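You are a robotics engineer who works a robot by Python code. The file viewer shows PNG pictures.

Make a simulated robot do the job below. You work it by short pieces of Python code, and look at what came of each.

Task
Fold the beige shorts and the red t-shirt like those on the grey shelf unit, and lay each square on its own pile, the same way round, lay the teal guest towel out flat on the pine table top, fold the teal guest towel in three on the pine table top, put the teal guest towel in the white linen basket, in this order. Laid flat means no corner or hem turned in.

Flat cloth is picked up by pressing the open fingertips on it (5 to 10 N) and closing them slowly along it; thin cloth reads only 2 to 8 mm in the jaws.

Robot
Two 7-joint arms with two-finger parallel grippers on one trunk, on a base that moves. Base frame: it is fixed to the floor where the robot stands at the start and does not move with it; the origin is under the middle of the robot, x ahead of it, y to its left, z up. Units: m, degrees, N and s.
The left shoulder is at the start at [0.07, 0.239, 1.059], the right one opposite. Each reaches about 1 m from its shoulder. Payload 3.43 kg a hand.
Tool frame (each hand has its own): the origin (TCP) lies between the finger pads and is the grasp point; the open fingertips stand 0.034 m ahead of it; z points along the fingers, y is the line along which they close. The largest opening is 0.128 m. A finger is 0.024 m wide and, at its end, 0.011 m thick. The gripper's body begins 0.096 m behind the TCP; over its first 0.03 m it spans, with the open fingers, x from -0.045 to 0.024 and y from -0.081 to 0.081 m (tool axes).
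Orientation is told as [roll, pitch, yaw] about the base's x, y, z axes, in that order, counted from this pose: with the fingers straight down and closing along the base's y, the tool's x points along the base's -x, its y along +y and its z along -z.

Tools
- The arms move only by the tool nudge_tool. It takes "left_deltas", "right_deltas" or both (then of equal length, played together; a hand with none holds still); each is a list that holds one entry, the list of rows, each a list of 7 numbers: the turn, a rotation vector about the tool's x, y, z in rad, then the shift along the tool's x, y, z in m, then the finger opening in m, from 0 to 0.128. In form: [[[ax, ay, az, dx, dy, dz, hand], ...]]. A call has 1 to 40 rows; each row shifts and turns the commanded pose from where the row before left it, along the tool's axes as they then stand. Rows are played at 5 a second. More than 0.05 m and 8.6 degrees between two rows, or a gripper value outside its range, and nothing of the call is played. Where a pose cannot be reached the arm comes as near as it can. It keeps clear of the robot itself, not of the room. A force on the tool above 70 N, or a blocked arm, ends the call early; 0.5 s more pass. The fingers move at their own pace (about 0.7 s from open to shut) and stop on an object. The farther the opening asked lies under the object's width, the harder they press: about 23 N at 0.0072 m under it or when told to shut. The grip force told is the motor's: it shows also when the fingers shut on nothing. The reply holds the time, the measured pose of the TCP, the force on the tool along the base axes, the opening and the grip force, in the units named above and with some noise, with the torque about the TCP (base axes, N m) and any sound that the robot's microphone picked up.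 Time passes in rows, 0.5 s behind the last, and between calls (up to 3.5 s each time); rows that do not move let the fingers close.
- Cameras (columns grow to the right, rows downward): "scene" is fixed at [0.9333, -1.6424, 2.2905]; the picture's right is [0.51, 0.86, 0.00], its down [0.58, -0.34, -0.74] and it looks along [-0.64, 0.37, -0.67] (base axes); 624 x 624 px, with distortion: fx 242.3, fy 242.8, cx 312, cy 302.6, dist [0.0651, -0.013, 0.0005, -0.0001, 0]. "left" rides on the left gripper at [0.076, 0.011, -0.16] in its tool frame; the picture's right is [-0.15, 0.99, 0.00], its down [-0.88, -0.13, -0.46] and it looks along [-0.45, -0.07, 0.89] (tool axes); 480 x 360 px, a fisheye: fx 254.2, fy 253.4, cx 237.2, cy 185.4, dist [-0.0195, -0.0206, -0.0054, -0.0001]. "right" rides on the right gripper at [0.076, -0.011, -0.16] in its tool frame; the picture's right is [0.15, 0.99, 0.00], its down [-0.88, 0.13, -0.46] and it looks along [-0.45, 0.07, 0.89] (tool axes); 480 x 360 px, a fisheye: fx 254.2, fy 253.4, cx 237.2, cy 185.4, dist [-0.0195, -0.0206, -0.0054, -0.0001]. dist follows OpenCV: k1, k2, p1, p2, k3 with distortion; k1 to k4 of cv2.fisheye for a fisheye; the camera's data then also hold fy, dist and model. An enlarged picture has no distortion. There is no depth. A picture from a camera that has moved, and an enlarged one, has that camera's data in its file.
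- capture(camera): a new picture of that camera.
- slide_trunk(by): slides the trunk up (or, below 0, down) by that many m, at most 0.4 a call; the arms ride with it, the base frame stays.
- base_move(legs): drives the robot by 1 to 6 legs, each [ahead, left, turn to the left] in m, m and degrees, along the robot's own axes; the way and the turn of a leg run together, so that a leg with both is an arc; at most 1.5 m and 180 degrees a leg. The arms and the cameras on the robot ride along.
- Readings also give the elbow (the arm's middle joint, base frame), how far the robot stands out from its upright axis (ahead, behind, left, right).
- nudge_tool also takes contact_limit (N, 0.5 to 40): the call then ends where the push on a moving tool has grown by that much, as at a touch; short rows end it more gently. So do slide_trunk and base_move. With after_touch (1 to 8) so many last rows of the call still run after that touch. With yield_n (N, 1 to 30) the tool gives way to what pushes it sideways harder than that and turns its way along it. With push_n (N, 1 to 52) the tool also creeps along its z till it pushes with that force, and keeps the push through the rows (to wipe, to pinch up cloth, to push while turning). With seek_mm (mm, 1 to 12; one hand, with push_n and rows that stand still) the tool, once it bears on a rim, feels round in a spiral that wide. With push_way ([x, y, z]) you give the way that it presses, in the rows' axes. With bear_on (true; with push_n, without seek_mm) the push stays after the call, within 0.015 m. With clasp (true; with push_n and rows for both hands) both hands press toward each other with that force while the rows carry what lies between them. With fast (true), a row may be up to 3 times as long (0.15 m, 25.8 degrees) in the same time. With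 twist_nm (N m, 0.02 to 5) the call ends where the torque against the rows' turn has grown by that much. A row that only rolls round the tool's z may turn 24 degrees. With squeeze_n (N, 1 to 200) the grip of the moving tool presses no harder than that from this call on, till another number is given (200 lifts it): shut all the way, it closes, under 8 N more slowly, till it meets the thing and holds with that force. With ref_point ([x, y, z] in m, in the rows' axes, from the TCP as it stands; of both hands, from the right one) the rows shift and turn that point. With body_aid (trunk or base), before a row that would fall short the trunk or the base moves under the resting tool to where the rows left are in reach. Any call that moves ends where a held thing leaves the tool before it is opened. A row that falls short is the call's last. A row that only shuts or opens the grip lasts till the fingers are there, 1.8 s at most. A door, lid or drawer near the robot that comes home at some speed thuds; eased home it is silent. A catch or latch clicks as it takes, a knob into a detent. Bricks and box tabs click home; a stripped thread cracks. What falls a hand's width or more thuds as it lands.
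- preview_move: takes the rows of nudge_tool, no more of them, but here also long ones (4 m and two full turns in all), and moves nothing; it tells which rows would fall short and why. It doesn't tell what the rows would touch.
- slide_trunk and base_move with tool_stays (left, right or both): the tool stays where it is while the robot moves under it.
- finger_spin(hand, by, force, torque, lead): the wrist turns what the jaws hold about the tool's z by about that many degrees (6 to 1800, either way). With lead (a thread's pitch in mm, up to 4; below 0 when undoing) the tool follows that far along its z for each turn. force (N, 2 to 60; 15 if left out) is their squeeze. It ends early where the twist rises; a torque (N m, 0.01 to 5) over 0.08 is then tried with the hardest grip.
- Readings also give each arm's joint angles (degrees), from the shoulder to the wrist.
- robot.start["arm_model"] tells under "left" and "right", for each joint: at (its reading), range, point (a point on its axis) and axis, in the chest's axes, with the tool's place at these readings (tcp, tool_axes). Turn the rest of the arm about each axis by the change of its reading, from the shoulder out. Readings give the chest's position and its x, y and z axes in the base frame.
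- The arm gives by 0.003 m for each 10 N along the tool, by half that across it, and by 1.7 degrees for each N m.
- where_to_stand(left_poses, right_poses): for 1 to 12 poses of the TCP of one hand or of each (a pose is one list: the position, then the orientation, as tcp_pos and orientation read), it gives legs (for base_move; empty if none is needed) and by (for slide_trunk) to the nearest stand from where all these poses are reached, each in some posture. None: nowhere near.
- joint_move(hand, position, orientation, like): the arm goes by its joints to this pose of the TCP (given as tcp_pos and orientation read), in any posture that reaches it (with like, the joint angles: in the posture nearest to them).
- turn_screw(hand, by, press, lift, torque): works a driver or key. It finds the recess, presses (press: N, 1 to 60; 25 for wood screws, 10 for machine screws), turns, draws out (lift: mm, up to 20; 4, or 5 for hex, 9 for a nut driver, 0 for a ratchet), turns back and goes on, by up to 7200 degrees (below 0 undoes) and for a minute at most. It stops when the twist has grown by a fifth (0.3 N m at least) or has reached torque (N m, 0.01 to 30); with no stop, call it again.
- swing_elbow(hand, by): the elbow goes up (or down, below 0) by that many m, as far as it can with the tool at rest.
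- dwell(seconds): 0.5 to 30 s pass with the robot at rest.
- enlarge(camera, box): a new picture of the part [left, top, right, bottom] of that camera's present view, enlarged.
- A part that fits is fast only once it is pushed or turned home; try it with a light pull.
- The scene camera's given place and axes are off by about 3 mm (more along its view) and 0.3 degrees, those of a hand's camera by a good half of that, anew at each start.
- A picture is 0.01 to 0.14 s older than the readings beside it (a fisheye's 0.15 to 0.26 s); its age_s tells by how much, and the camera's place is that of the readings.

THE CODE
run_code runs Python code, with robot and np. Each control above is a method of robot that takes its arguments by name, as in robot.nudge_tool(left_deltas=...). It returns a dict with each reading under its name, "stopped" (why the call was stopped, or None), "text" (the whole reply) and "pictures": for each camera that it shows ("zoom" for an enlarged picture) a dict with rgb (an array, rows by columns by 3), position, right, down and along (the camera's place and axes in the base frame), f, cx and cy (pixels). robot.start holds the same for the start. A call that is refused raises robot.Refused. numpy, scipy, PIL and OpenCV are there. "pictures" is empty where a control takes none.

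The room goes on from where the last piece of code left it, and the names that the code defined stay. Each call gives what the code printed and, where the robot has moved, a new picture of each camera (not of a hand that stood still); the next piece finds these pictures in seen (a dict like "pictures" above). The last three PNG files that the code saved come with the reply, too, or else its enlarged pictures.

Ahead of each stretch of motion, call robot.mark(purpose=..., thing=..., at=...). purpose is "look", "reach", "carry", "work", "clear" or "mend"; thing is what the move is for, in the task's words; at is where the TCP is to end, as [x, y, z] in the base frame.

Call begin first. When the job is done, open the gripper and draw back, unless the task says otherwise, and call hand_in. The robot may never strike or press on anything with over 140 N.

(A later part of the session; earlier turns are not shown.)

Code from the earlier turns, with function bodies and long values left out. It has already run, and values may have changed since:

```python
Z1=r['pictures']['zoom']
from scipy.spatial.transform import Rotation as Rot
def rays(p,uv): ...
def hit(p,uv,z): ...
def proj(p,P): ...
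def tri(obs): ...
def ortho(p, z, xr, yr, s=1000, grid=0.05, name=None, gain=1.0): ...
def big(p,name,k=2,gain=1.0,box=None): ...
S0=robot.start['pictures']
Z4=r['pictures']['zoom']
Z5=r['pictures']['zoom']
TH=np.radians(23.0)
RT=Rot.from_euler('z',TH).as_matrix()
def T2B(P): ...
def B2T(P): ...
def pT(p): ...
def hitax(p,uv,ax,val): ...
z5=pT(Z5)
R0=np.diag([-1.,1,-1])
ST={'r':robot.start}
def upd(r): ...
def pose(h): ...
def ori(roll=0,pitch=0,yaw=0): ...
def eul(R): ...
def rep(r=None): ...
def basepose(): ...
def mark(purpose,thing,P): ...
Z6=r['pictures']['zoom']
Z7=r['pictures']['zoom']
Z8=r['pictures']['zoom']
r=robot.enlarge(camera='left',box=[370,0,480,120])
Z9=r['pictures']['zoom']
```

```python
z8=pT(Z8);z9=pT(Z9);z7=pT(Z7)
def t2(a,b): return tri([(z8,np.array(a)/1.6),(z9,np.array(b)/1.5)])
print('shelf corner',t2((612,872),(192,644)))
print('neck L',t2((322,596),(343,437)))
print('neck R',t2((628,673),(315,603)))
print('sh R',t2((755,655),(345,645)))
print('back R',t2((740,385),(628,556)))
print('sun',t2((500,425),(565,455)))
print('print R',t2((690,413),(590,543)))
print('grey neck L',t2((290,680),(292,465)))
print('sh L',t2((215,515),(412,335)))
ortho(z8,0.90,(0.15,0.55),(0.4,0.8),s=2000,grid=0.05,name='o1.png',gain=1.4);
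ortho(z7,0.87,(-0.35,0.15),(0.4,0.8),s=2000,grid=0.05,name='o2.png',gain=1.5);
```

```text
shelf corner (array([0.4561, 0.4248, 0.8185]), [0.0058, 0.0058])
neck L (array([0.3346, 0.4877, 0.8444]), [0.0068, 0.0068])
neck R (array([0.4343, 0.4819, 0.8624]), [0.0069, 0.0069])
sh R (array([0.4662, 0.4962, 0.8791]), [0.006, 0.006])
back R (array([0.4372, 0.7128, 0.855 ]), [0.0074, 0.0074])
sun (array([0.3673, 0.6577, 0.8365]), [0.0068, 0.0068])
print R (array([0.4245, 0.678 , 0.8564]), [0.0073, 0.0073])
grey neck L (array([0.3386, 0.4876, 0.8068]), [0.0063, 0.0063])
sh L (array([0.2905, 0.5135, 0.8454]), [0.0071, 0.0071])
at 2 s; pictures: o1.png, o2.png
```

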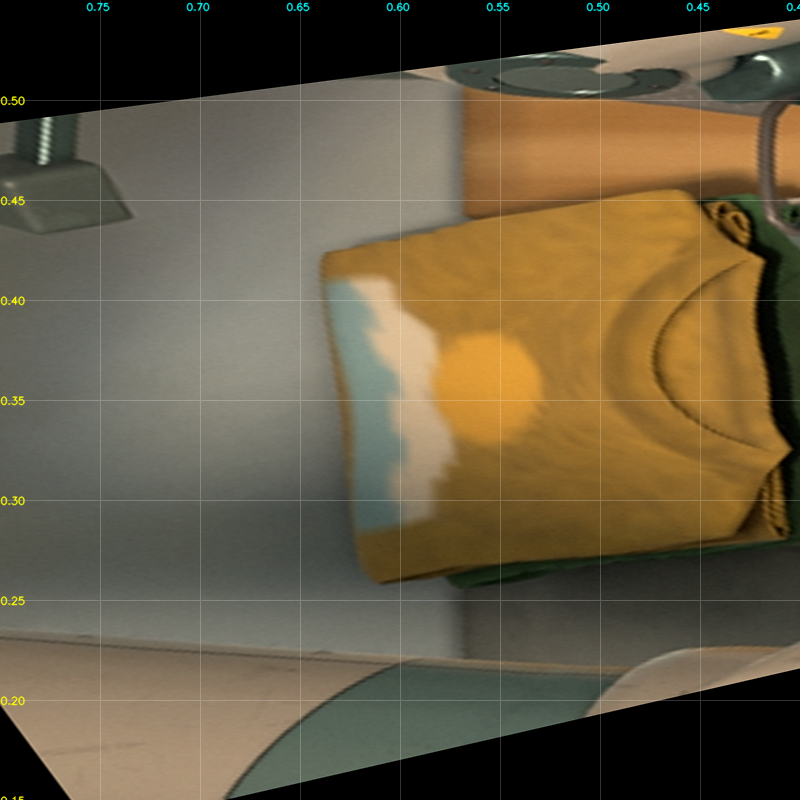

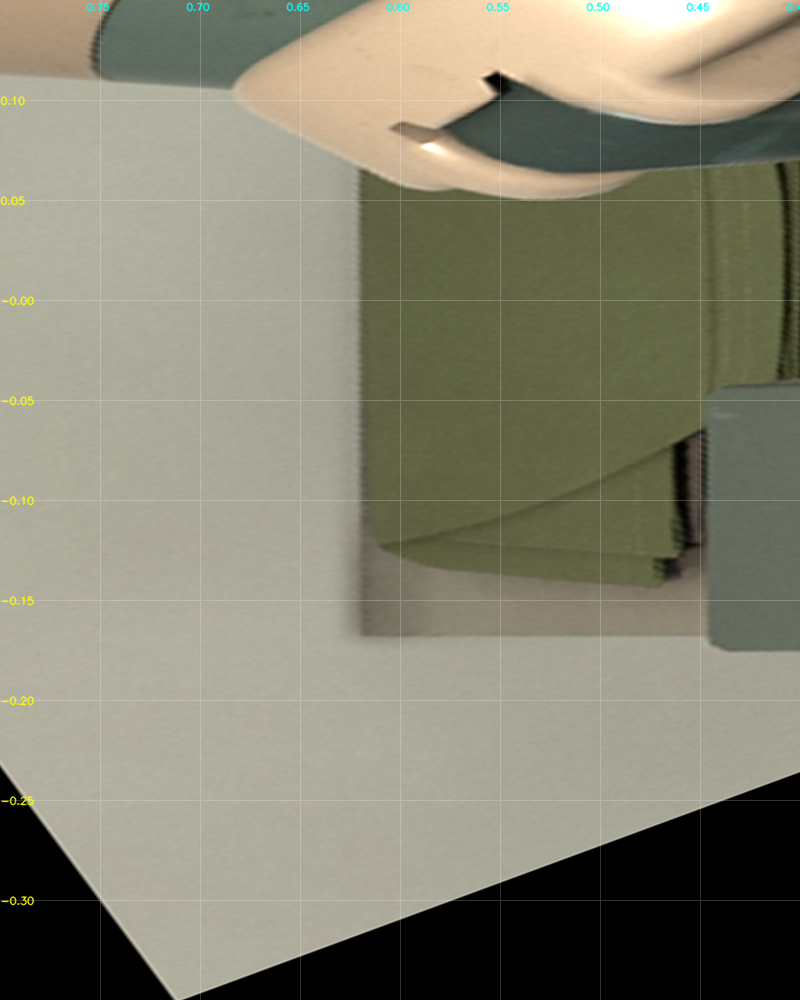

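```python
from scipy.spatial.transform import Slerp
from scipy.interpolate import PchipInterpolator
CW={'left':0.128,'right':0.128}
def W(p=None,R=None,w=None): return (p,R,w)
def fill(h,wps,start=None):
    p,R=start or pose(h); w=CW[h]; out=[(np.array(p),R,w)]
    for a,b,c in wps:
        p=p if a is None else np.array(a,float); R=R if b is None else b; w=w if c is None else c
        out.append((p,R,w))
    return out
def plan(L=None,R=None,step=0.04,ang=7.5,ease=True,n=None):
    # waypoints of both hands are passed at the same moments
    S={h:fill(h,w) for h,w in (('left',L),('right',R)) if w}
    m=len(next(iter(S.values())))
    d=np.zeros(m-1)
    for s in S.values():
        assert len(s)==m
        for i in range(m-1):
            d[i]=max(d[i],np.linalg.norm(s[i+1][0]-s[i][0])/step,np.degrees(Rot.from_matrix(s[i][1].T@s[i+1][1]).magnitude())/ang,0.3)
    t=np.r_[0,np.cumsum(d)]
    N=n or max(1,int(np.ceil(t[-1]+(1 if ease else 0))))
    while True:
        wts=np.ones(N)
        if ease and N>=4: wts[0]=wts[-1]=0.5
        tt=np.r_[0,np.cumsum(wts)]/wts.sum()*t[-1]; tt[-1]=t[-1]
        rows={};ok=True;PP={}
        for h,s in S.items():
            P=np.array([x[0] for x in s])
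            P=PchipInterpolator(t,P)(tt) if m>2 else P[0]+(P[1]-P[0])*(tt/t[-1])[:,None]
            Q=Slerp(t,Rot.from_matrix([x[1] for x in s]))(tt).as_matrix()
            w=np.interp(tt,t,[x[2] for x in s])
            rr=[]
            for i in range(N):
                rv=Rot.from_matrix(Q[i].T@Q[i+1]).as_rotvec(); dd=Q[i].T@(P[i+1]-P[i])
                if np.linalg.norm(dd)>0.0495 or np.degrees(np.linalg.norm(rv))>8.5: ok=False
                rr.append([float(x) for x in (*rv,*dd,np.clip(w[i+1],0,0.128))])
            rows[h]=rr;PP[h]=(P,Q)
        if ok: break
        N+=1
    plan.last=PP
    return rows
def play(rows,quiet=False,**kw):
    N=len(next(iter(rows.values()))); k=int(np.ceil(N/40)); c=int(np.ceil(N/k))
    for i in range(0,N,c):
        r=upd(robot.nudge_tool(**{h+'_deltas':[v[i:i+c]] for h,v in rows.items()},**kw))
        for h,v in rows.items(): CW[h]=v[i:i+c][-1][6]
        extra=[l for l in r['text'].split('\n') if not l.startswith(('left_','right_','time_s','trunk travel','robot x','stands out','chest '))]
        if extra: print('  >>',' | '.join(extra))
        if r['stopped']: break
    if not quiet: rep(r)
    return r
def prev(rows):
    N=len(next(iter(rows.values())))
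    r=robot.preview_move(**{h+'_deltas':[v[:40]] for h,v in rows.items()}); print(N,'rows:',r['text']); return r
def go(L=None,R=None,step=0.04,ang=7.5,ease=True,n=None,quiet=False,**kw):
    return play(plan(L,R,step,ang,ease,n),quiet,**kw)
def camat(h,p,R):
    s=1 if h=='left' else -1
    c=dict(S0[h]); c.pop('rgb'); P0,Q0=B2T(robot.start[h+'_tcp_pos']),RT.T@Rot.from_euler('xyz',robot.start[h+'_orientation'],degrees=True).as_matrix()@R0
    c=pT(c); M=R@Q0.T
    c['position']=np.array(p)+M@(c['position']-P0)
    for k in ('right','down','along'): c[k]=M@c[k]
    return c
Lp,LR=[0.44,0.22,1.08],ori(35,12,0)
c=camat('left',Lp,LR); print(c['position'],proj(c,[[-0.14,0.45,0.84],[0.12,0.45,0.84],[-0.14,0.68,0.84],[0.12,0.68,0.84],[0.28,0.48,0.86],[0.46,0.7,0.86]]))
Rp,RR=[0.62,-0.45,1.12],ori(0,-62,0)
c=camat('right',Rp,RR); print(c['position'],proj(c,[[0.78,-0.56,1.23],[0.69,-0.77,1.4],[0.78,0,1.23],[1.05,-0.56,1.23]]))
rows=plan([W(Lp,LR)],[W(Rp,RR)]); prev(rows);
```

```text
[0.3936 0.1372 1.2291] [[201.018  -76.1846]
 [226.5997 -14.1639]
 [270.1518 -64.2877]
 [300.5616  -4.5752]
 [265.4759  45.7985]
 [346.7179 112.6563]]
[ 0.443  -0.4611  1.1274] [[141.1742 251.2436]
 [ 18.836  327.1863]
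 [441.3906 265.1047]
 [174.2323 224.4119]]
10 rows: right hand would fall short: row 9, 10 (row 9: joint 4 at its end (1 is at the shoulder); short by 0.003 m and 1.0 degrees; the last pose is in reach with the trunk moved by -0.05 m; with body_aid the robot looks for a place from which the rows are in reach)
at 2 s; pictures: scene
```

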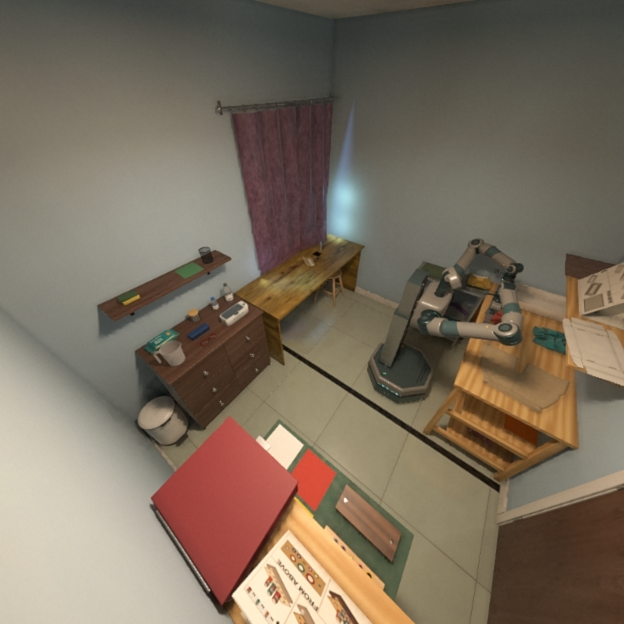

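```python
pts=[[-0.14,0.45,0.84],[0.12,0.45,0.84],[-0.14,0.68,0.84],[0.12,0.68,0.84],[0.28,0.48,0.86],[0.46,0.7,0.86]]
for Lp,LR in (([0.36,0.24,1.08],ori(35,35,0)),([0.36,0.24,1.08],ori(0,35,-35)),([0.33,0.26,1.08],ori(20,35,-20)),([0.33,0.26,1.08],ori(30,30,-10))):
    c=camat('left',Lp,LR); print(c['position'],np.degrees(Rot.from_matrix(LR@R0.T).magnitude()),proj(c,pts).round(0).tolist())
Lp,LR=[0.33,0.26,1.08],ori(20,35,-20)
Rp,RR=[0.65,-0.47,1.10],ori(0,-64,0)
c=camat('right',Rp,RR); print(c['position'],proj(c,[[0.78,-0.56,1.23],[0.69,-0.77,1.4],[0.78,0,1.23],[1.05,-0.56,1.23]]))
rows=plan([W(Lp,LR)],[W(Rp,RR)]); prev(rows);
```

```text
[0.3755 0.1572 1.2354] 49.10634693329492 [[182.0, 7.0], [225.0, 76.0], [252.0, 6.0], [297.0, 66.0], [276.0, 131.0], [370.0, 175.0]]
[0.3893 0.232  1.2541] 49.10634693329492 [[176.0, -2.0], [246.0, 44.0], [242.0, -35.0], [315.0, 2.0], [317.0, 78.0], [433.0, 89.0]]
[0.3383 0.2094 1.2491] 47.334705165650554 [[160.0, 5.0], [223.0, 68.0], [233.0, -17.0], [298.0, 35.0], [290.0, 115.0], [396.0, 136.0]]
[0.3229 0.1896 1.2419] 45.076461871870904 [[162.0, -8.0], [215.0, 64.0], [237.0, -19.0], [291.0, 43.0], [274.0, 120.0], [373.0, 154.0]]
[ 0.4728 -0.4811  1.1012] [[149.2856 269.4446]
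 [ 24.0657 344.418 ]
 [451.6321 273.9307]
 [180.3954 229.6884]]
10 rows: right hand would fall short: row 10 (row 10: joint 4 at its end (1 is at the shoulder); short by 0.015 m and 4.0 degrees; the last pose is in reach with the trunk moved by -0.05 m; with body_aid the robot looks for a place from which the rows are in reach)
at 2 s; pictures: scene
```

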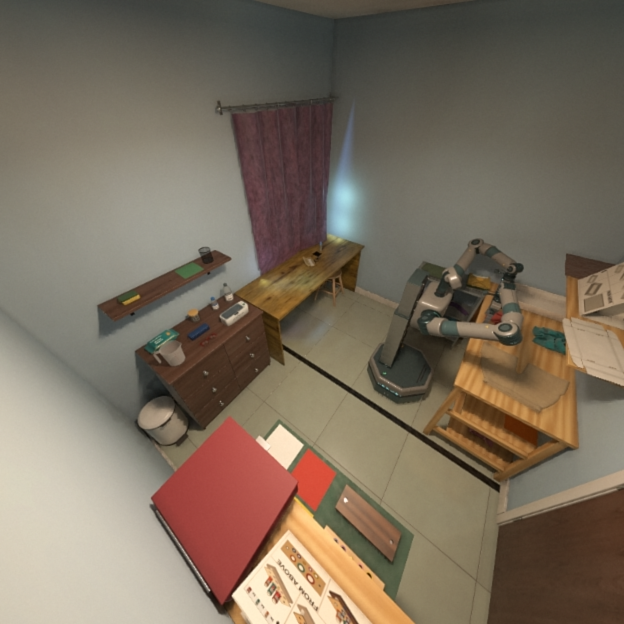

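```python
Lp,LR=[0.34,0.26,1.08],ori(30,42,-10)
c=camat('left',Lp,LR); print(c['position'],proj(c,pts).round(0).tolist())
Rp,RR=[0.69,-0.42,1.13],ori(0,-66,0)
rows=plan([W(Lp,LR)],[W(Rp,RR)]); r=prev(rows)
if 'short' not in r['text']:
    mark('look','shorts pile on the grey shelf unit',Lp)
    play(rows)
```

```text
[0.366  0.1838 1.2373] [[160.0, 30.0], [215.0, 94.0], [230.0, 15.0], [288.0, 68.0], [277.0, 141.0], [381.0, 166.0]]
10 rows: every row is in reach
  >> left joints allow a turn about the tool's z of: [0.0, -340.0] | right joints allow a turn about the tool's z of: [270.0, -120.0]
t 5.9 stopped: None
  left P [0.3388 0.2594 1.0804] rpy [30.1 41.8 -9.9] F [-2.5  1.5  0.2] w 0.128 gf 0.0 elb [0.18 0.28 1.36] q [3.7, 134.4, 2.7, 135.6, -64.1, 112.8, -165.1]
  right P [ 0.6885 -0.4204  1.1306] rpy [  0.3 -66.2  -0.4] F [ 3.5  0.6 -2.9] w 0.128 gf 0.1 elb [ 0.47 -0.76  1.22] q [118.0, 41.2, -88.4, 136.6, -127.1, 94.3, -86.2]
at 6 s; pictures: scene, right, left
```

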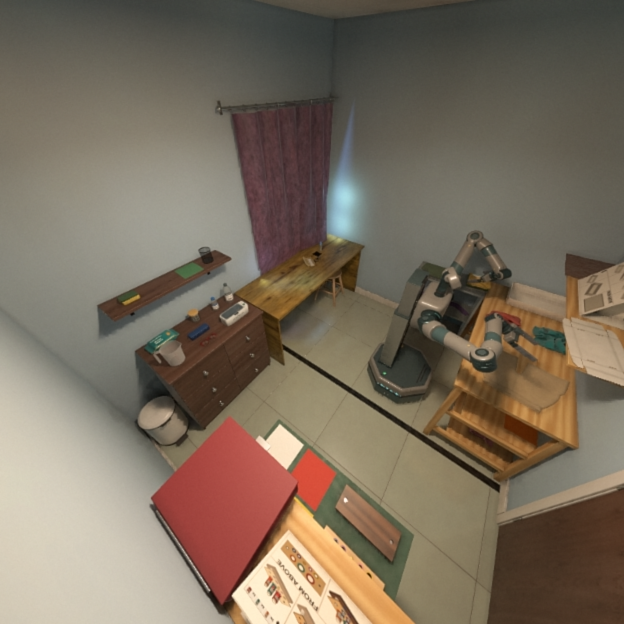

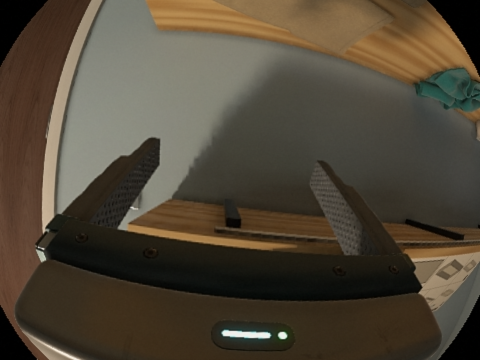

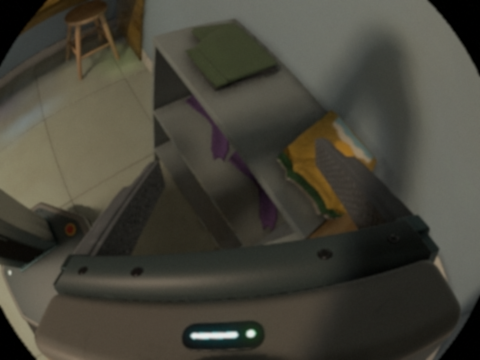

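```python
S2=dict(seen)
def zoom(cam,box):
    return pT(robot.enlarge(camera=cam,box=box)['pictures']['zoom'])
za=zoom('left',[175,5,290,100]); big(za,'za.png',2,2.0)
zb=zoom('left',[265,100,385,230]); big(zb,'zb.png',2,1.8)
rr=pT(S2['right'])
print('wall junction',hitax(rr,[(172,198),(228,200),(405,221)],0,1.06))
big(rr,'r.png',2.5,1.5)
```

```text
wall junction [[ 1.06   -0.5338  1.2018]
 [ 1.06   -0.411   1.1899]
 [ 1.06    0.0806  1.1936]]
at 6 s; pictures: za.png, zb.png, r.png
```

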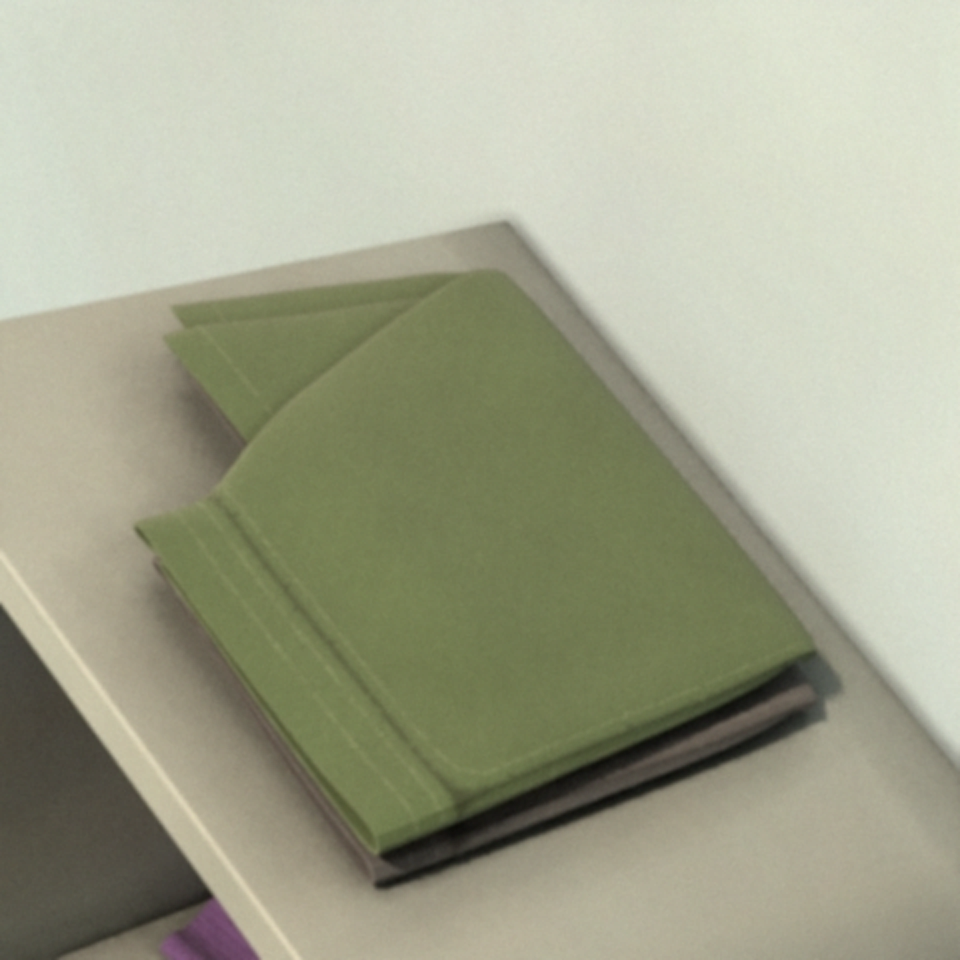

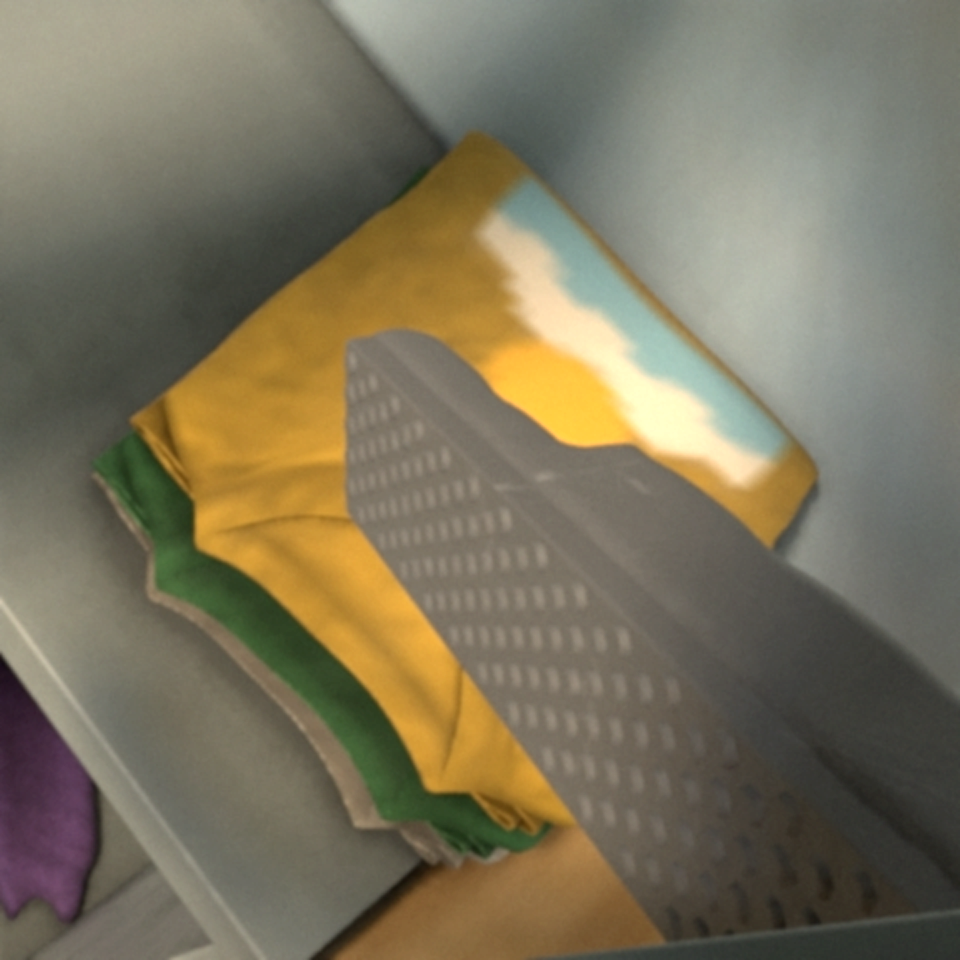

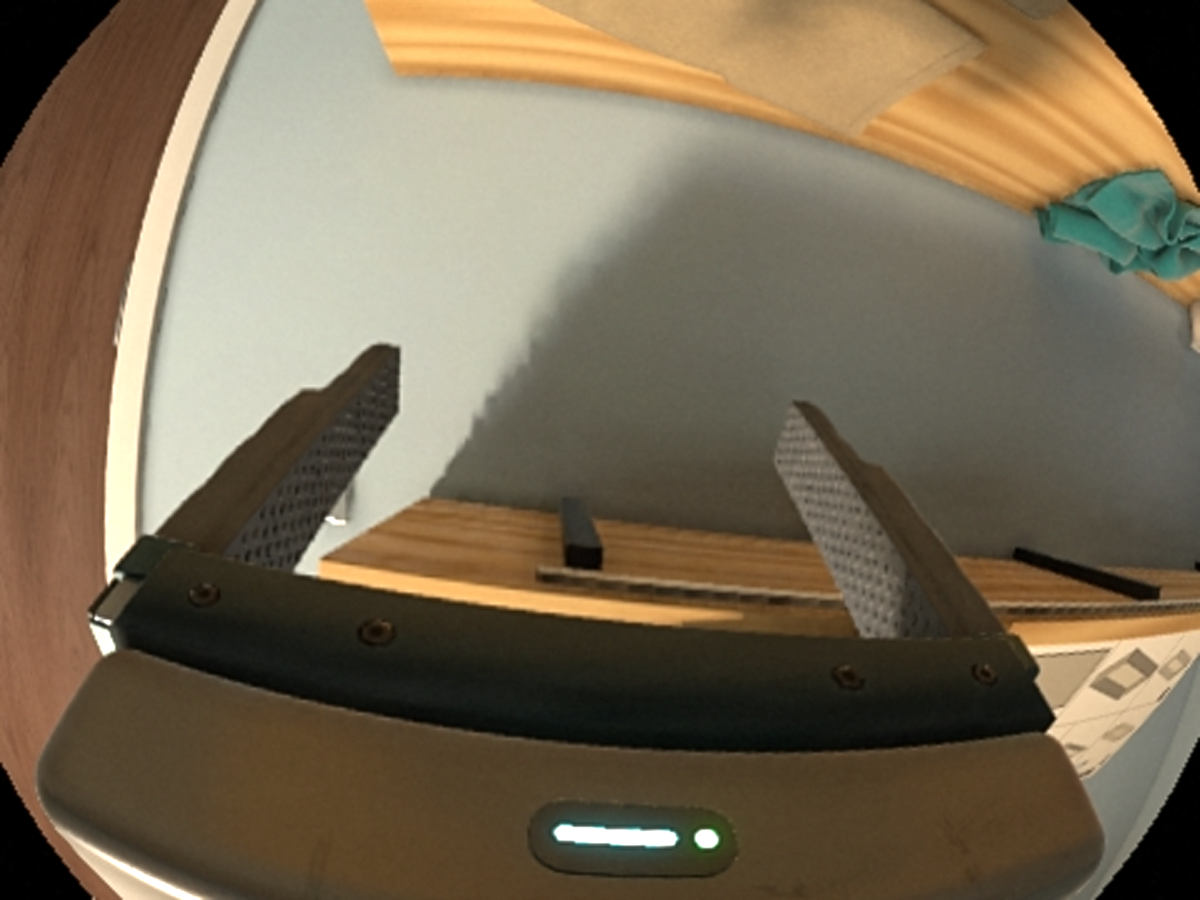

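```python
def t3(a,b): return tri([(z7,np.array(a)/1.6),(za,np.array(b)/2)])
print('shelf back corner',t3((276,180),(508,221)))
print('hem1',t3((230,323),(173,307)))
print('hem2',t3((252,339),(164,336)))
print('fold corner',t3((355,214),(480,270)))
def t4(a,b): return tri([(z9,np.array(a)/1.5),(zb,np.array(b)/2)])
def t5(a,b): return tri([(z8,np.array(a)/1.6),(zb,np.array(b)/2)])
print('neckL',t5((322,596),(197,547)),t4((343,437),(197,547)))
print('neckR',t5((628,673),(430,790)),t4((315,603),(430,790)))
print('backR',t5((740,385),(818,478)))
print('backL',t5((250,267),(472,132)))
print('shL',t5((215,515),(163,397)))
print('grey neckL',t5((290,680),(150,594)))
ortho(za,0.835,(-0.2,0.2),(0.4,0.76),s=2200,grid=0.05,name='o2.png',gain=1.8);
zs=zoom('scene',[470,330,580,420])
ortho(pT(Z4),0.803,(0.45,1.1),(-0.65,0.0),s=1400,grid=0.05,name='o1.png');
ortho(zb,0.86,(0.2,0.55),(0.4,0.76),s=2200,grid=0.05,name='o3.png',gain=1.6);
```

```text
shelf back corner (array([-0.1864,  0.7552,  0.7869]), [0.0047, 0.0047])
hem1 (array([-0.1537,  0.5624,  0.8085]), [0.0052, 0.0052])
hem2 (array([-0.1383,  0.5482,  0.8119]), [0.0055, 0.0055])
fold corner (array([-0.1315,  0.69  ,  0.8172]), [0.0066, 0.0066])
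neckL (array([0.3361, 0.4734, 0.8555]), [0.008, 0.008]) (array([0.3444, 0.4664, 0.8622]), [0.0002, 0.0002])
neckR (array([0.4319, 0.4706, 0.8715]), [0.0058, 0.0058]) (array([0.4404, 0.4803, 0.8622]), [0.001, 0.001])
backR (array([0.428 , 0.6158, 0.915 ]), [0.0062, 0.0062])
backL (array([0.2664, 0.7116, 0.8366]), [0.0083, 0.0083])
shL (array([0.2924, 0.4993, 0.8559]), [0.008, 0.008])
grey neckL (array([0.3391, 0.4772, 0.8155]), [0.0066, 0.0066])
at 6 s; pictures: o2.png, o1.png, o3.png
```

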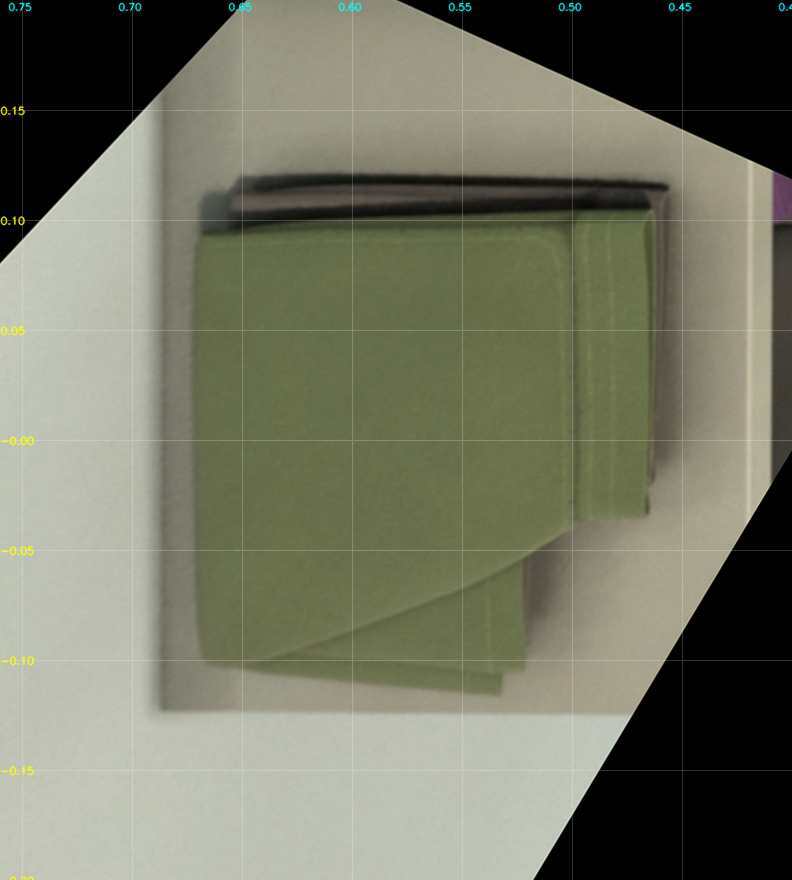

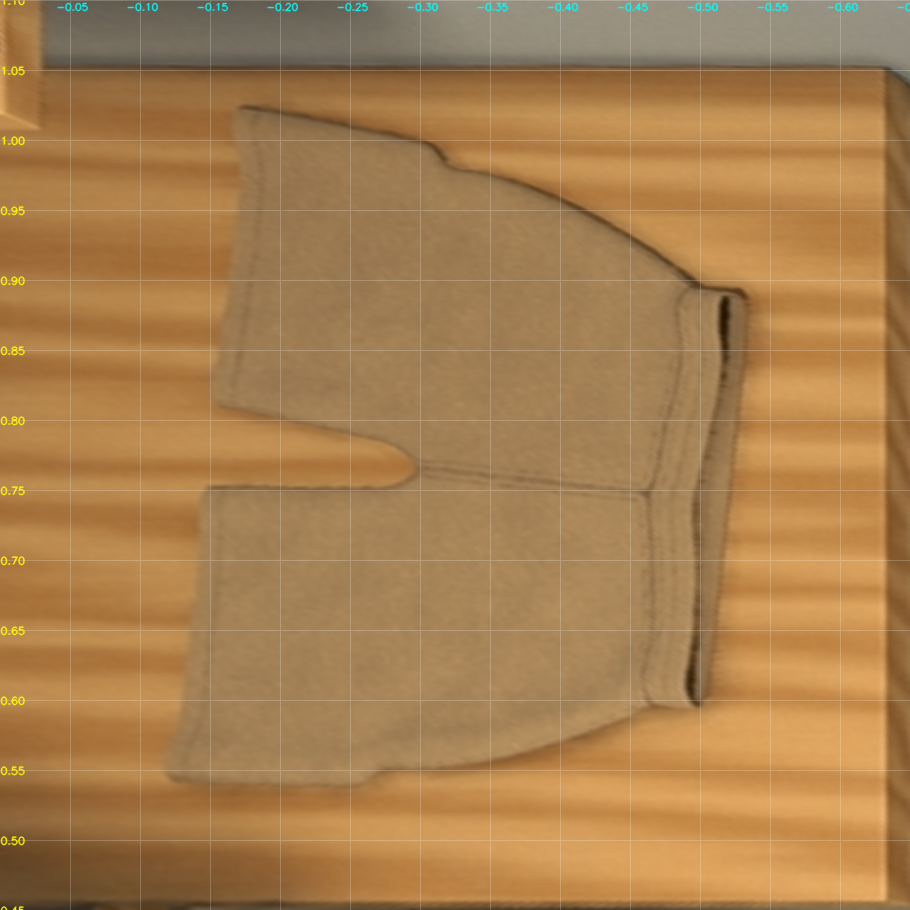

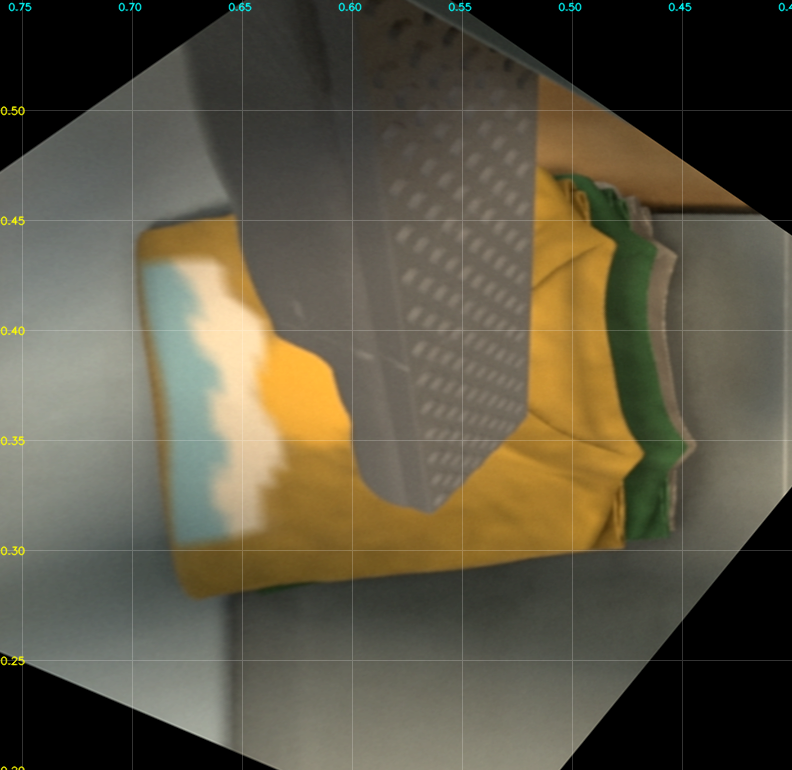

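```python
ZT=0.80
def tcp(c,R):
    # TCP for which the lowest edge of the fingertips is at c
    x,z=R[:,0],R[:,2]
    return np.array(c,float)-0.034*z+0.012*x*np.clip(x[2]/0.15,-1,1)
def shoulder(h):
    r=ST['r']; A=np.array(r['chest axes']); return B2T(np.array(r['chest position'])+A.T@np.array([0.067,0.238 if h=='left' else -0.241,0]))
def dbox(P,lo,hi): return np.linalg.norm(np.maximum(np.maximum(np.array(lo)-P,P-np.array(hi)),0),axis=-1)
def spheres(h,p,R):
    s=1 if h=='left' else -1
    L=[((0.076,0.011*s,-0.16),0.032),((0,0,-0.236),0.068),((0,0,-0.18),0.05),((-0.01,0.055,-0.115),0.04),((-0.01,-0.055,-0.115),0.04),((-0.04,0,-0.14),0.035)]
    C=[p+R@np.array(a) for a,_ in L]; r=[b for _,b in L]
    w=C[1]; sh=shoulder(h); d=np.linalg.norm(w-sh); e=(w-sh)/d
    x=(d*d+0.43**2-0.338**2)/(2*d); hh=np.sqrt(max(0.43**2-x*x,0)); up=np.array([0,0,1.])-e*e[2]; up/=np.linalg.norm(up)
    el=sh+e*x+up*hh*0.9
    for k in (0.25,0.5,0.75,1): C.append(w+(el-w)*k); r.append(0.055+0.015*(k==1))
    return np.array(C),np.array(r),d
def clear(PP=None):
    for h,(P,Q) in (PP or plan.last).items():
        a=b=c=t=9; ds=[]
        for p,R in zip(P,Q):
            C,r,d=spheres(h,p,R); ds.append(d)
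            a=min(a,(dbox(C,(0.77,-0.545,1.185),(1.1,0.8,1.26))-r).min(),dbox(p+0.034*R[:,2],(0.77,-0.545,1.185),(1.1,0.8,1.26))-0.02)
            b=min(b,(1.06-C[:,0]-r).min()); c=min(c,(0.73-C[:7,1]-r[:7]).min())
            t=min(t,(dbox(C,(0.46,-0.64,0),(1.06,0.73,ZT))-r).min())
        print(' clear',h,'wallshelf %.3f back %.3f side %.3f table %.3f  wrist dist %.2f..%.2f'%(a,b,c,t,min(ds),max(ds)))
A0=np.array([0.743,-0.518]); aa=np.array([0.105,0.994]); bb=np.array([0.994,-0.105])
def sh(a,b,z=0): return np.r_[A0+a*aa+b*bb,ZT+z]
RL=ori(0,-35,-6); RR=ori(0,-28,-6)
pl=tcp(sh(0.345,0.222),RL); pr=tcp(sh(0.035,0.13),RR)
print(pl,pr)
preL=pl+[-0.06,0,0.07]; preR=pr+[-0.05,0,0.07]
rows=plan([W([0.62,0.02,1.02],ori(8,-12,-6),0.09),W(preL,RL,0.05)],[W([0.73,-0.46,1.0],ori(0,-46,-3),0.09),W(preR,RR,0.05)],step=0.045)
clear(); r=prev(rows)
```

```text
[ 0.9903 -0.1974  0.8347] [ 0.8706 -0.4963  0.8357]
 clear left wallshelf -0.014 back 0.141 side 0.456 table 0.160  wrist dist 0.36..0.65
 clear right wallshelf 0.025 back 0.235 side 1.055 table 0.172  wrist dist 0.36..0.54
19 rows: left hand would fall short: row 15, 16, 17, 18, 19 (row 15: joint 1, 2 at its end (1 is at the shoulder); short by 0.033 m and 2.0 degrees; another posture of the arm reaches the last pose; with body_aid the robot looks for a place from which the rows are in reach)
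at 6 s; pictures: scene
```

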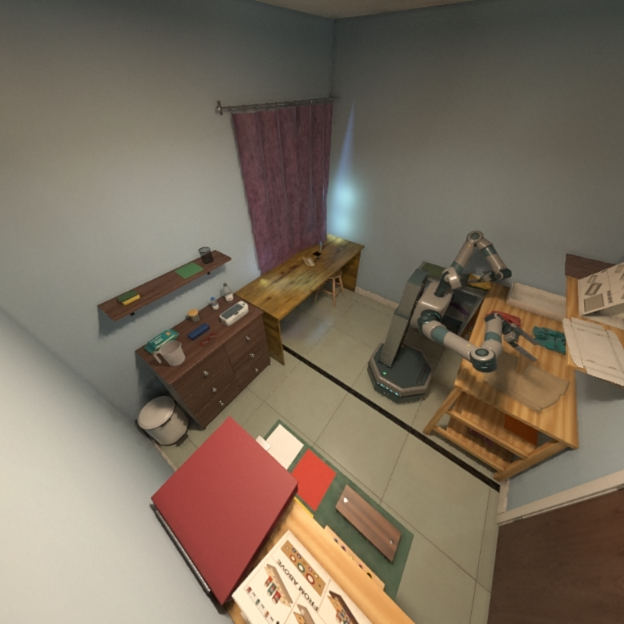

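```python
from scipy.optimize import least_squares
AM=robot.start['arm_model']
def chest():
    r=ST['r']; return B2T(r['chest position']), RT.T@np.array(r['chest axes']).T
def fk(h,q,ch=None):
    m=AM[h]; Rm=np.eye(3); t=np.zeros(3); pts=[]
    for i in range(7):
        a=np.array(m['axis'][i]); a=a/np.linalg.norm(a); c=np.array(m['point'][i]); pts.append(Rm@c+t)
        Ri=Rot.from_rotvec(a*np.radians(q[i]-m['at'][i])).as_matrix()
        t=t+Rm@(c-Ri@c); Rm=Rm@Ri
    p=Rm@np.array(m['tcp'])+t; R=Rm@np.array(m['tool_axes']).T
    c,C=ch or chest()
    return c+C@p, C@R, c+np.array(pts)@C.T
for h in ('left','right'):
    p,R,pts=fk(h,ST['r'][h+'_joint angles']); print(p,eul(R),pts[3],pose(h)[0])
def ik(h,p,R,q0,ch=None,wq=0.002,elb=None):
    lo,hi=np.array(AM[h]['range']).T
    q0=np.clip(q0,lo+1,hi-1); ch=ch or chest()
    def f(q):
        a,B,pts=fk(h,q,ch)
        e=[*(a-p)*10,*Rot.from_matrix(B.T@R).as_rotvec()*3,*np.radians(q-q0)*wq*10]
        if elb is not None: e.append((pts[3][2]-elb)*1.0)
        return e
    s=least_squares(f,q0,bounds=(lo,hi))
    a,B,pts=fk(h,s.x,ch)
    return s.x,np.linalg.norm(a-p),np.degrees(Rot.from_matrix(B.T@R).magnitude()),pts[3]
rng=np.random.default_rng(0)
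def allik(h,p,R,elb=None,n=25,ch=None):
    lo,hi=np.array(AM[h]['range']).T; out=[]
    for _ in range(n):
        q,e,a,el=ik(h,p,R,rng.uniform(lo,hi),wq=0.0002,elb=elb,ch=ch)
        if e<0.002 and a<1 and not any(np.abs(q-o[0]).max()<15 for o in out): out.append((q,el))
    for q,el in out: print('  ',q.round(0),el.round(2))
    return out
mid=np.array([0.62,0.0,1.02])
print('mid'); allik('left',mid,ori(0,-20,-6),elb=1.2);
print('pre'); allik('left',preL,RL,elb=1.12);
```

```text
[0.336  0.2577 1.0825] [30.2676 41.5972 -9.8684] [0.1815 0.2811 1.3615] [0.3388 0.2594 1.0804]
[ 0.6855 -0.4222  1.1328] [  0.5915 -66.359   -0.6807] [ 0.472  -0.7602  1.2205] [ 0.6885 -0.4204  1.1306]
mid
   [ -57.  124.   82.  126.  -82.   86. -116.] [0.4  0.31 1.2 ]
   [ 123.   56.  -98.  126.  -82.   86. -116.] [0.4  0.31 1.2 ]
   [123.  56. -98. 126.  98. -86.  64.] [0.4  0.31 1.2 ]
   [-57. 124.  82. 126.  98. -86.  64.] [0.4  0.31 1.2 ]
pre
   [  99.   18. -100.   75.   71.  -64.   58.] [0.58 0.08 1.12]
   [  99.   18. -100.   75. -109.   64. -122.] [0.58 0.08 1.12]
at 6 s; pictures: none, as the robot has not moved
```

```python
midp,midR=np.array([0.66,-0.06,1.0]),ori(0,-32,-6)
qm,e,a,el=ik('left',midp,midR,np.array([115,50,-98,126,-90,86,-116.]),elb=1.15,wq=0.0002); print(qm,e,a,el)
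q0=np.array(ST['r']['left_joint angles'])
for s in np.linspace(0,1,9):
    p,R,pts=fk('left',q0+(qm-q0)*s); print(round(s,2),p.round(2),eul(R).round(0),'elb',pts[3].round(2),'wr',pts[5].round(2))
```

```text
[ 106.7086   49.0675  -84.5497  129.551  -100.89     88.43   -105.235 ] 5.084573994575182e-08 1.1717084115281619e-05 [0.4599 0.2788 1.15  ]
0.0 [0.34 0.26 1.08] [ 30.  42. -10.] elb [0.18 0.28 1.36] wr [0.45 0.12 1.23]
0.12 [0.33 0.28 1.03] [24. 27. -4.] elb [0.13 0.34 1.29] wr [0.42 0.18 1.22]
0.25 [0.35 0.28 0.98] [17. 16. -1.] elb [0.12 0.37 1.21] wr [0.42 0.21 1.19]
0.38 [0.4  0.26 0.93] [9. 6. 2.] elb [0.14 0.4  1.13] wr [0.43 0.22 1.16]
0.5 [0.46 0.22 0.9 ] [ 3. -2.  3.] elb [0.19 0.41 1.07] wr [0.46 0.21 1.14]
0.62 [0.53 0.16 0.9 ] [-2. -9.  3.] elb [0.26 0.4  1.04] wr [0.49 0.16 1.13]
0.75 [0.59 0.09 0.92] [ -4. -16.   1.] elb [0.34 0.37 1.05] wr [0.52 0.1  1.15]
0.88 [0.63 0.01 0.96] [ -4. -24.  -2.] elb [0.41 0.33 1.08] wr [0.54 0.03 1.17]
1.0 [ 0.66 -0.06  1.  ] [ -0. -32.  -6.] elb [0.46 0.28 1.15] wr [ 0.54 -0.05  1.2 ]
at 6 s; pictures: none, as the robot has not moved
```

```python
def jm(h,p,R,like=None):
    kw={} if like is None else {'like':[float(x) for x in like]}
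    r=upd(robot.joint_move(hand=h,position=[float(x) for x in T2B(p)],orientation=[float(x) for x in eul(RT@R)],**kw)); rep(r); return r
midp,midR=np.array([0.68,-0.08,1.01]),ori(0,-34,-6)
qm,e,a,el=ik('left',midp,midR,qm,elb=1.17,wq=0.0002); print(qm)
mark('reach','beige shorts',pl)
jm('left',midp,midR,qm)
preL=pl+[-0.06,0,0.05]; preR=pr+[-0.05,0,0.06]
rows=plan([W([0.80,-0.14,0.93],ori(0,-38,-6),0.08),W(preL,RL,0.05)],[W([0.73,-0.46,1.0],ori(0,-48,-3),0.08),W(preR,RR,0.05)],step=0.045)
clear(); r=prev(rows)
```

```text
[ 109.9678   45.8172  -88.5577  126.716  -102.2956   85.5818 -104.0998]
t 11.5 stopped: None
  left P [ 0.6803 -0.0803  1.0103] rpy [ -0.2 -34.   -5.7] F [ 0.9  0.1 -2.1] w 0.128 gf 0.0 elb [0.47 0.26 1.16] q [108.6, 45.7, -86.1, 127.3, -102.4, 87.3, -103.7]
  right P [ 0.6886 -0.421   1.1311] rpy [  0.4 -66.2  -0.4] F [ 3.6  0.9 -2.6] w 0.128 gf 0.1 elb [ 0.47 -0.76  1.22] q [118.6, 41.2, -88.9, 136.8, -126.9, 94.1, -85.9]
 clear left wallshelf 0.020 back 0.141 side 0.710 table 0.140  wrist dist 0.41..0.65
 clear right wallshelf 0.033 back 0.235 side 1.056 table 0.162  wrist dist 0.36..0.54
8 rows: every row is in reach
at 11 s; pictures: scene, left
```

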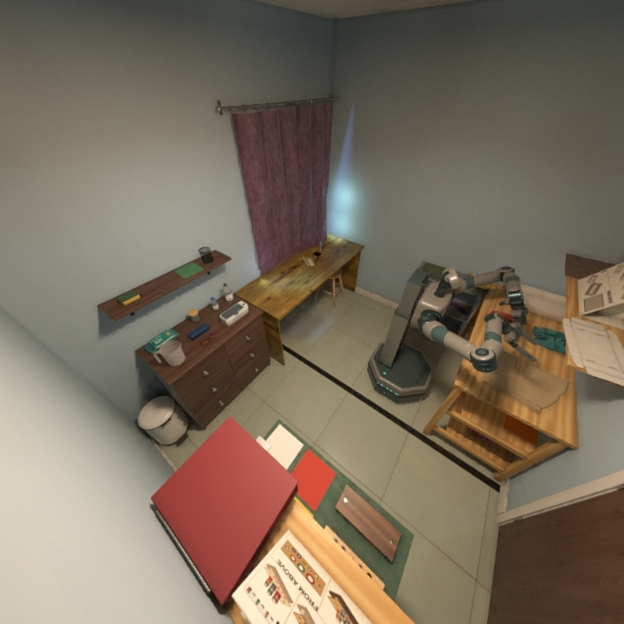

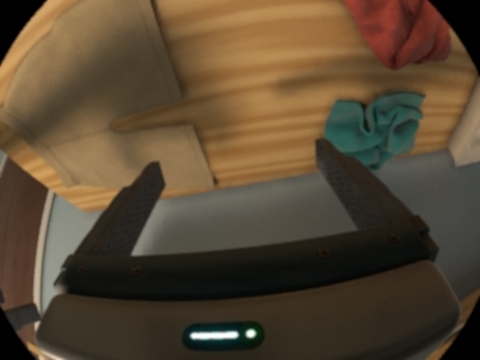

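```python
S3=dict(seen); l3=pT(S3['left'])
print(hit(l3,[(214,187),(192,124),(183,98),(111,126)],0.802))
print(tri([(l3,(214,187)),(pT(S2['right']),(853/2.5,134/2.5))]),tri([(l3,(192,124)),(pT(S2['right']),(986/2.5,44/2.5))]))
play(rows)
zl=pT(robot.capture(camera='left')['pictures']['left']); zr=pT(robot.capture(camera='right')['pictures']['right'])
ortho(zl,0.802,(0.7,1.08),(-0.45,0.0),s=1800,grid=0.05,name='o1.png',gain=1.3);
ortho(zr,0.802,(0.6,1.05),(-0.65,-0.25),s=1800,grid=0.05,name='o2.png',gain=1.2);
```

```text
[[ 1.0462 -0.2056  0.802 ]
 [ 0.8222 -0.1753  0.802 ]
 [ 0.7621 -0.1676  0.802 ]
 [ 0.7713 -0.311   0.802 ]]
(array([ 1.0146, -0.1971,  0.816 ]), [0.0036, 0.0036]) (array([ 0.814 , -0.1724,  0.808 ]), [0.0016, 0.0016])
  >> left joints allow a turn about the tool's z of: [50.0, -330.0] | right joints allow a turn about the tool's z of: [310.0, -60.0]
t 14.5 stopped: None
  left P [ 0.9298 -0.1977  0.8843] rpy [  0.4 -35.1  -6.5] F [ 0.7  0.  -1.8] w 0.05 gf 0.1 elb [0.58 0.09 1.08] q [93.3, 18.9, -92.1, 77.2, -116.1, 69.0, -122.6]
  right P [ 0.8199 -0.4965  0.8952] rpy [ -0.3 -27.9  -5.8] F [ 1.8 -0.1 -1.5] w 0.05 gf 0.0 elb [ 0.51 -0.76  1.11] q [99.7, 41.1, -96.6, 101.7, -109.2, 77.7, -110.8]
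at 15 s; pictures: scene, right, left, o1.png, o2.png
```

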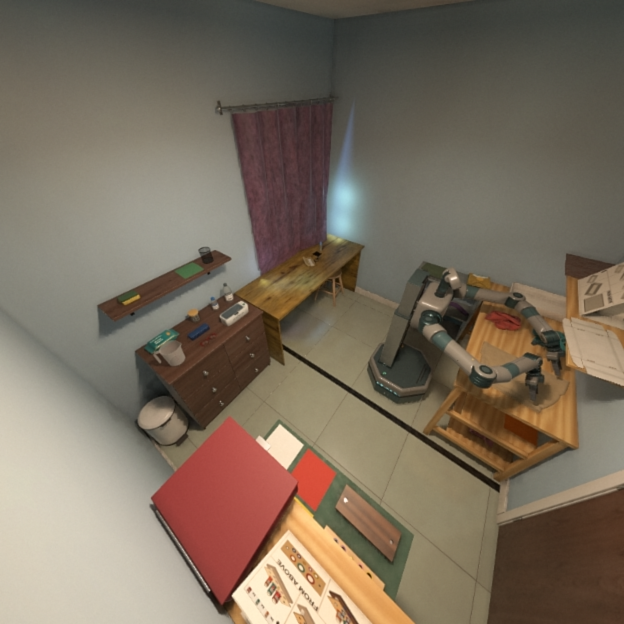

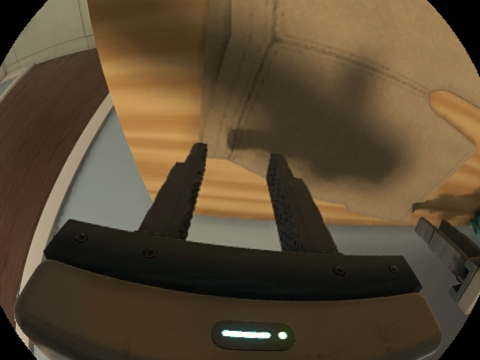

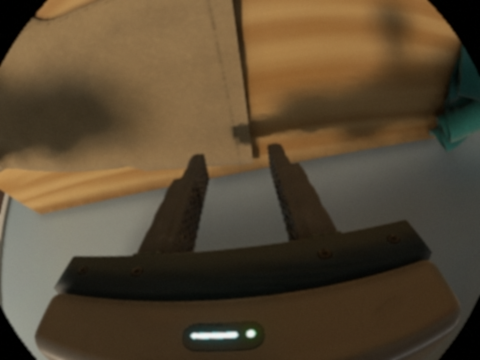

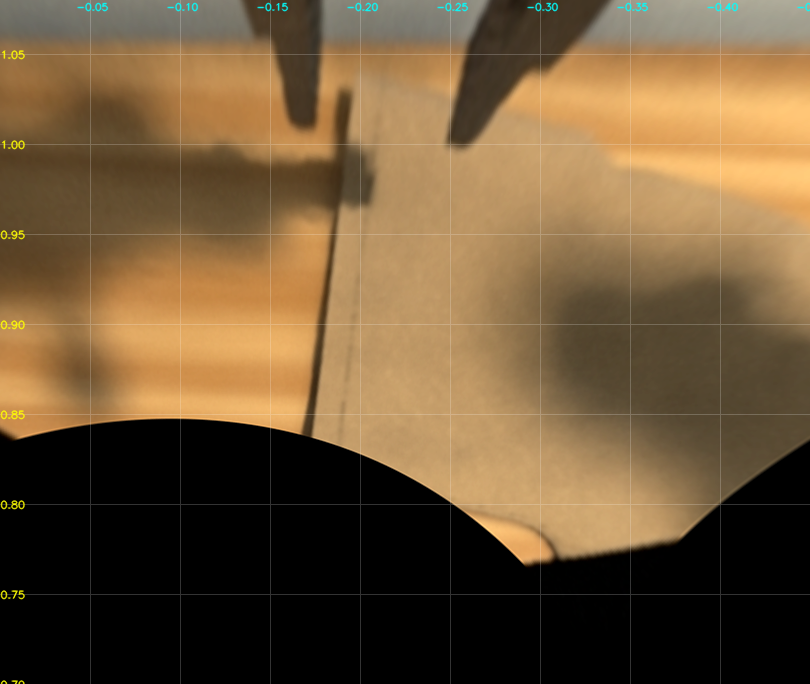

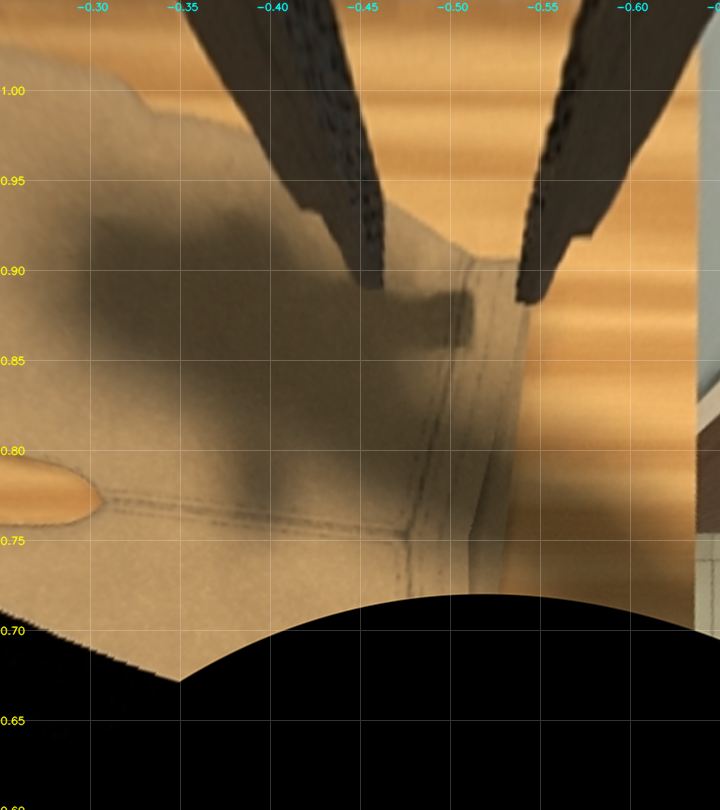

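```python
print('crotch',tri([(zl,(50,17)),(zr,(429,97)),(l3,(111,126))]))
print('inner hem',tri([(zr,(477,146)),(l3,(192,124))]))
print('outer hem',tri([(zl,(252,161)),(zr,(410,222))]))
print('table corner',tri([(zl,(41,213)),(zr,(160,215)),(pT(S2['right']),(398/2.5,75/2.5))]))
for z in (0.805,0.81):
    print(z,hit(zl,[(252,161),(234,5),(50,17)],z),hit(zr,[(201,156),(229,158),(275,39),(429,97),(207,22)],z))
```

```text
crotch (array([ 0.7776, -0.3055,  0.7988]), [0.0086, 0.0031, 0.0086])
inner hem (array([ 0.8129, -0.1718,  0.8102]), [0.0009, 0.0009])
outer hem (array([ 1.0028, -0.194 ,  0.8231]), [0.0004, 0.0004])
table corner (array([ 1.0556, -0.6335,  0.8031]), [0.0038, 0.0062, 0.0034])
0.805 [[ 1.0312 -0.1969  0.805 ]
 [ 0.8406 -0.1725  0.805 ]
 [ 0.7839 -0.2942  0.805 ]] [[ 0.9011 -0.5436  0.805 ]
 [ 0.9014 -0.5103  0.805 ]
 [ 0.7518 -0.4747  0.805 ]
 [ 0.7737 -0.3077  0.805 ]
 [ 0.7395 -0.5282  0.805 ]]
0.81 [[ 1.0235 -0.1961  0.81  ]
 [ 0.8387 -0.1725  0.81  ]
 [ 0.7837 -0.2904  0.81  ]] [[ 0.8954 -0.5423  0.81  ]
 [ 0.8957 -0.5099  0.81  ]
 [ 0.7499 -0.4751  0.81  ]
 [ 0.7712 -0.3124  0.81  ]
 [ 0.7379 -0.5273  0.81  ]]
at 15 s; pictures: none, as the robot has not moved
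```

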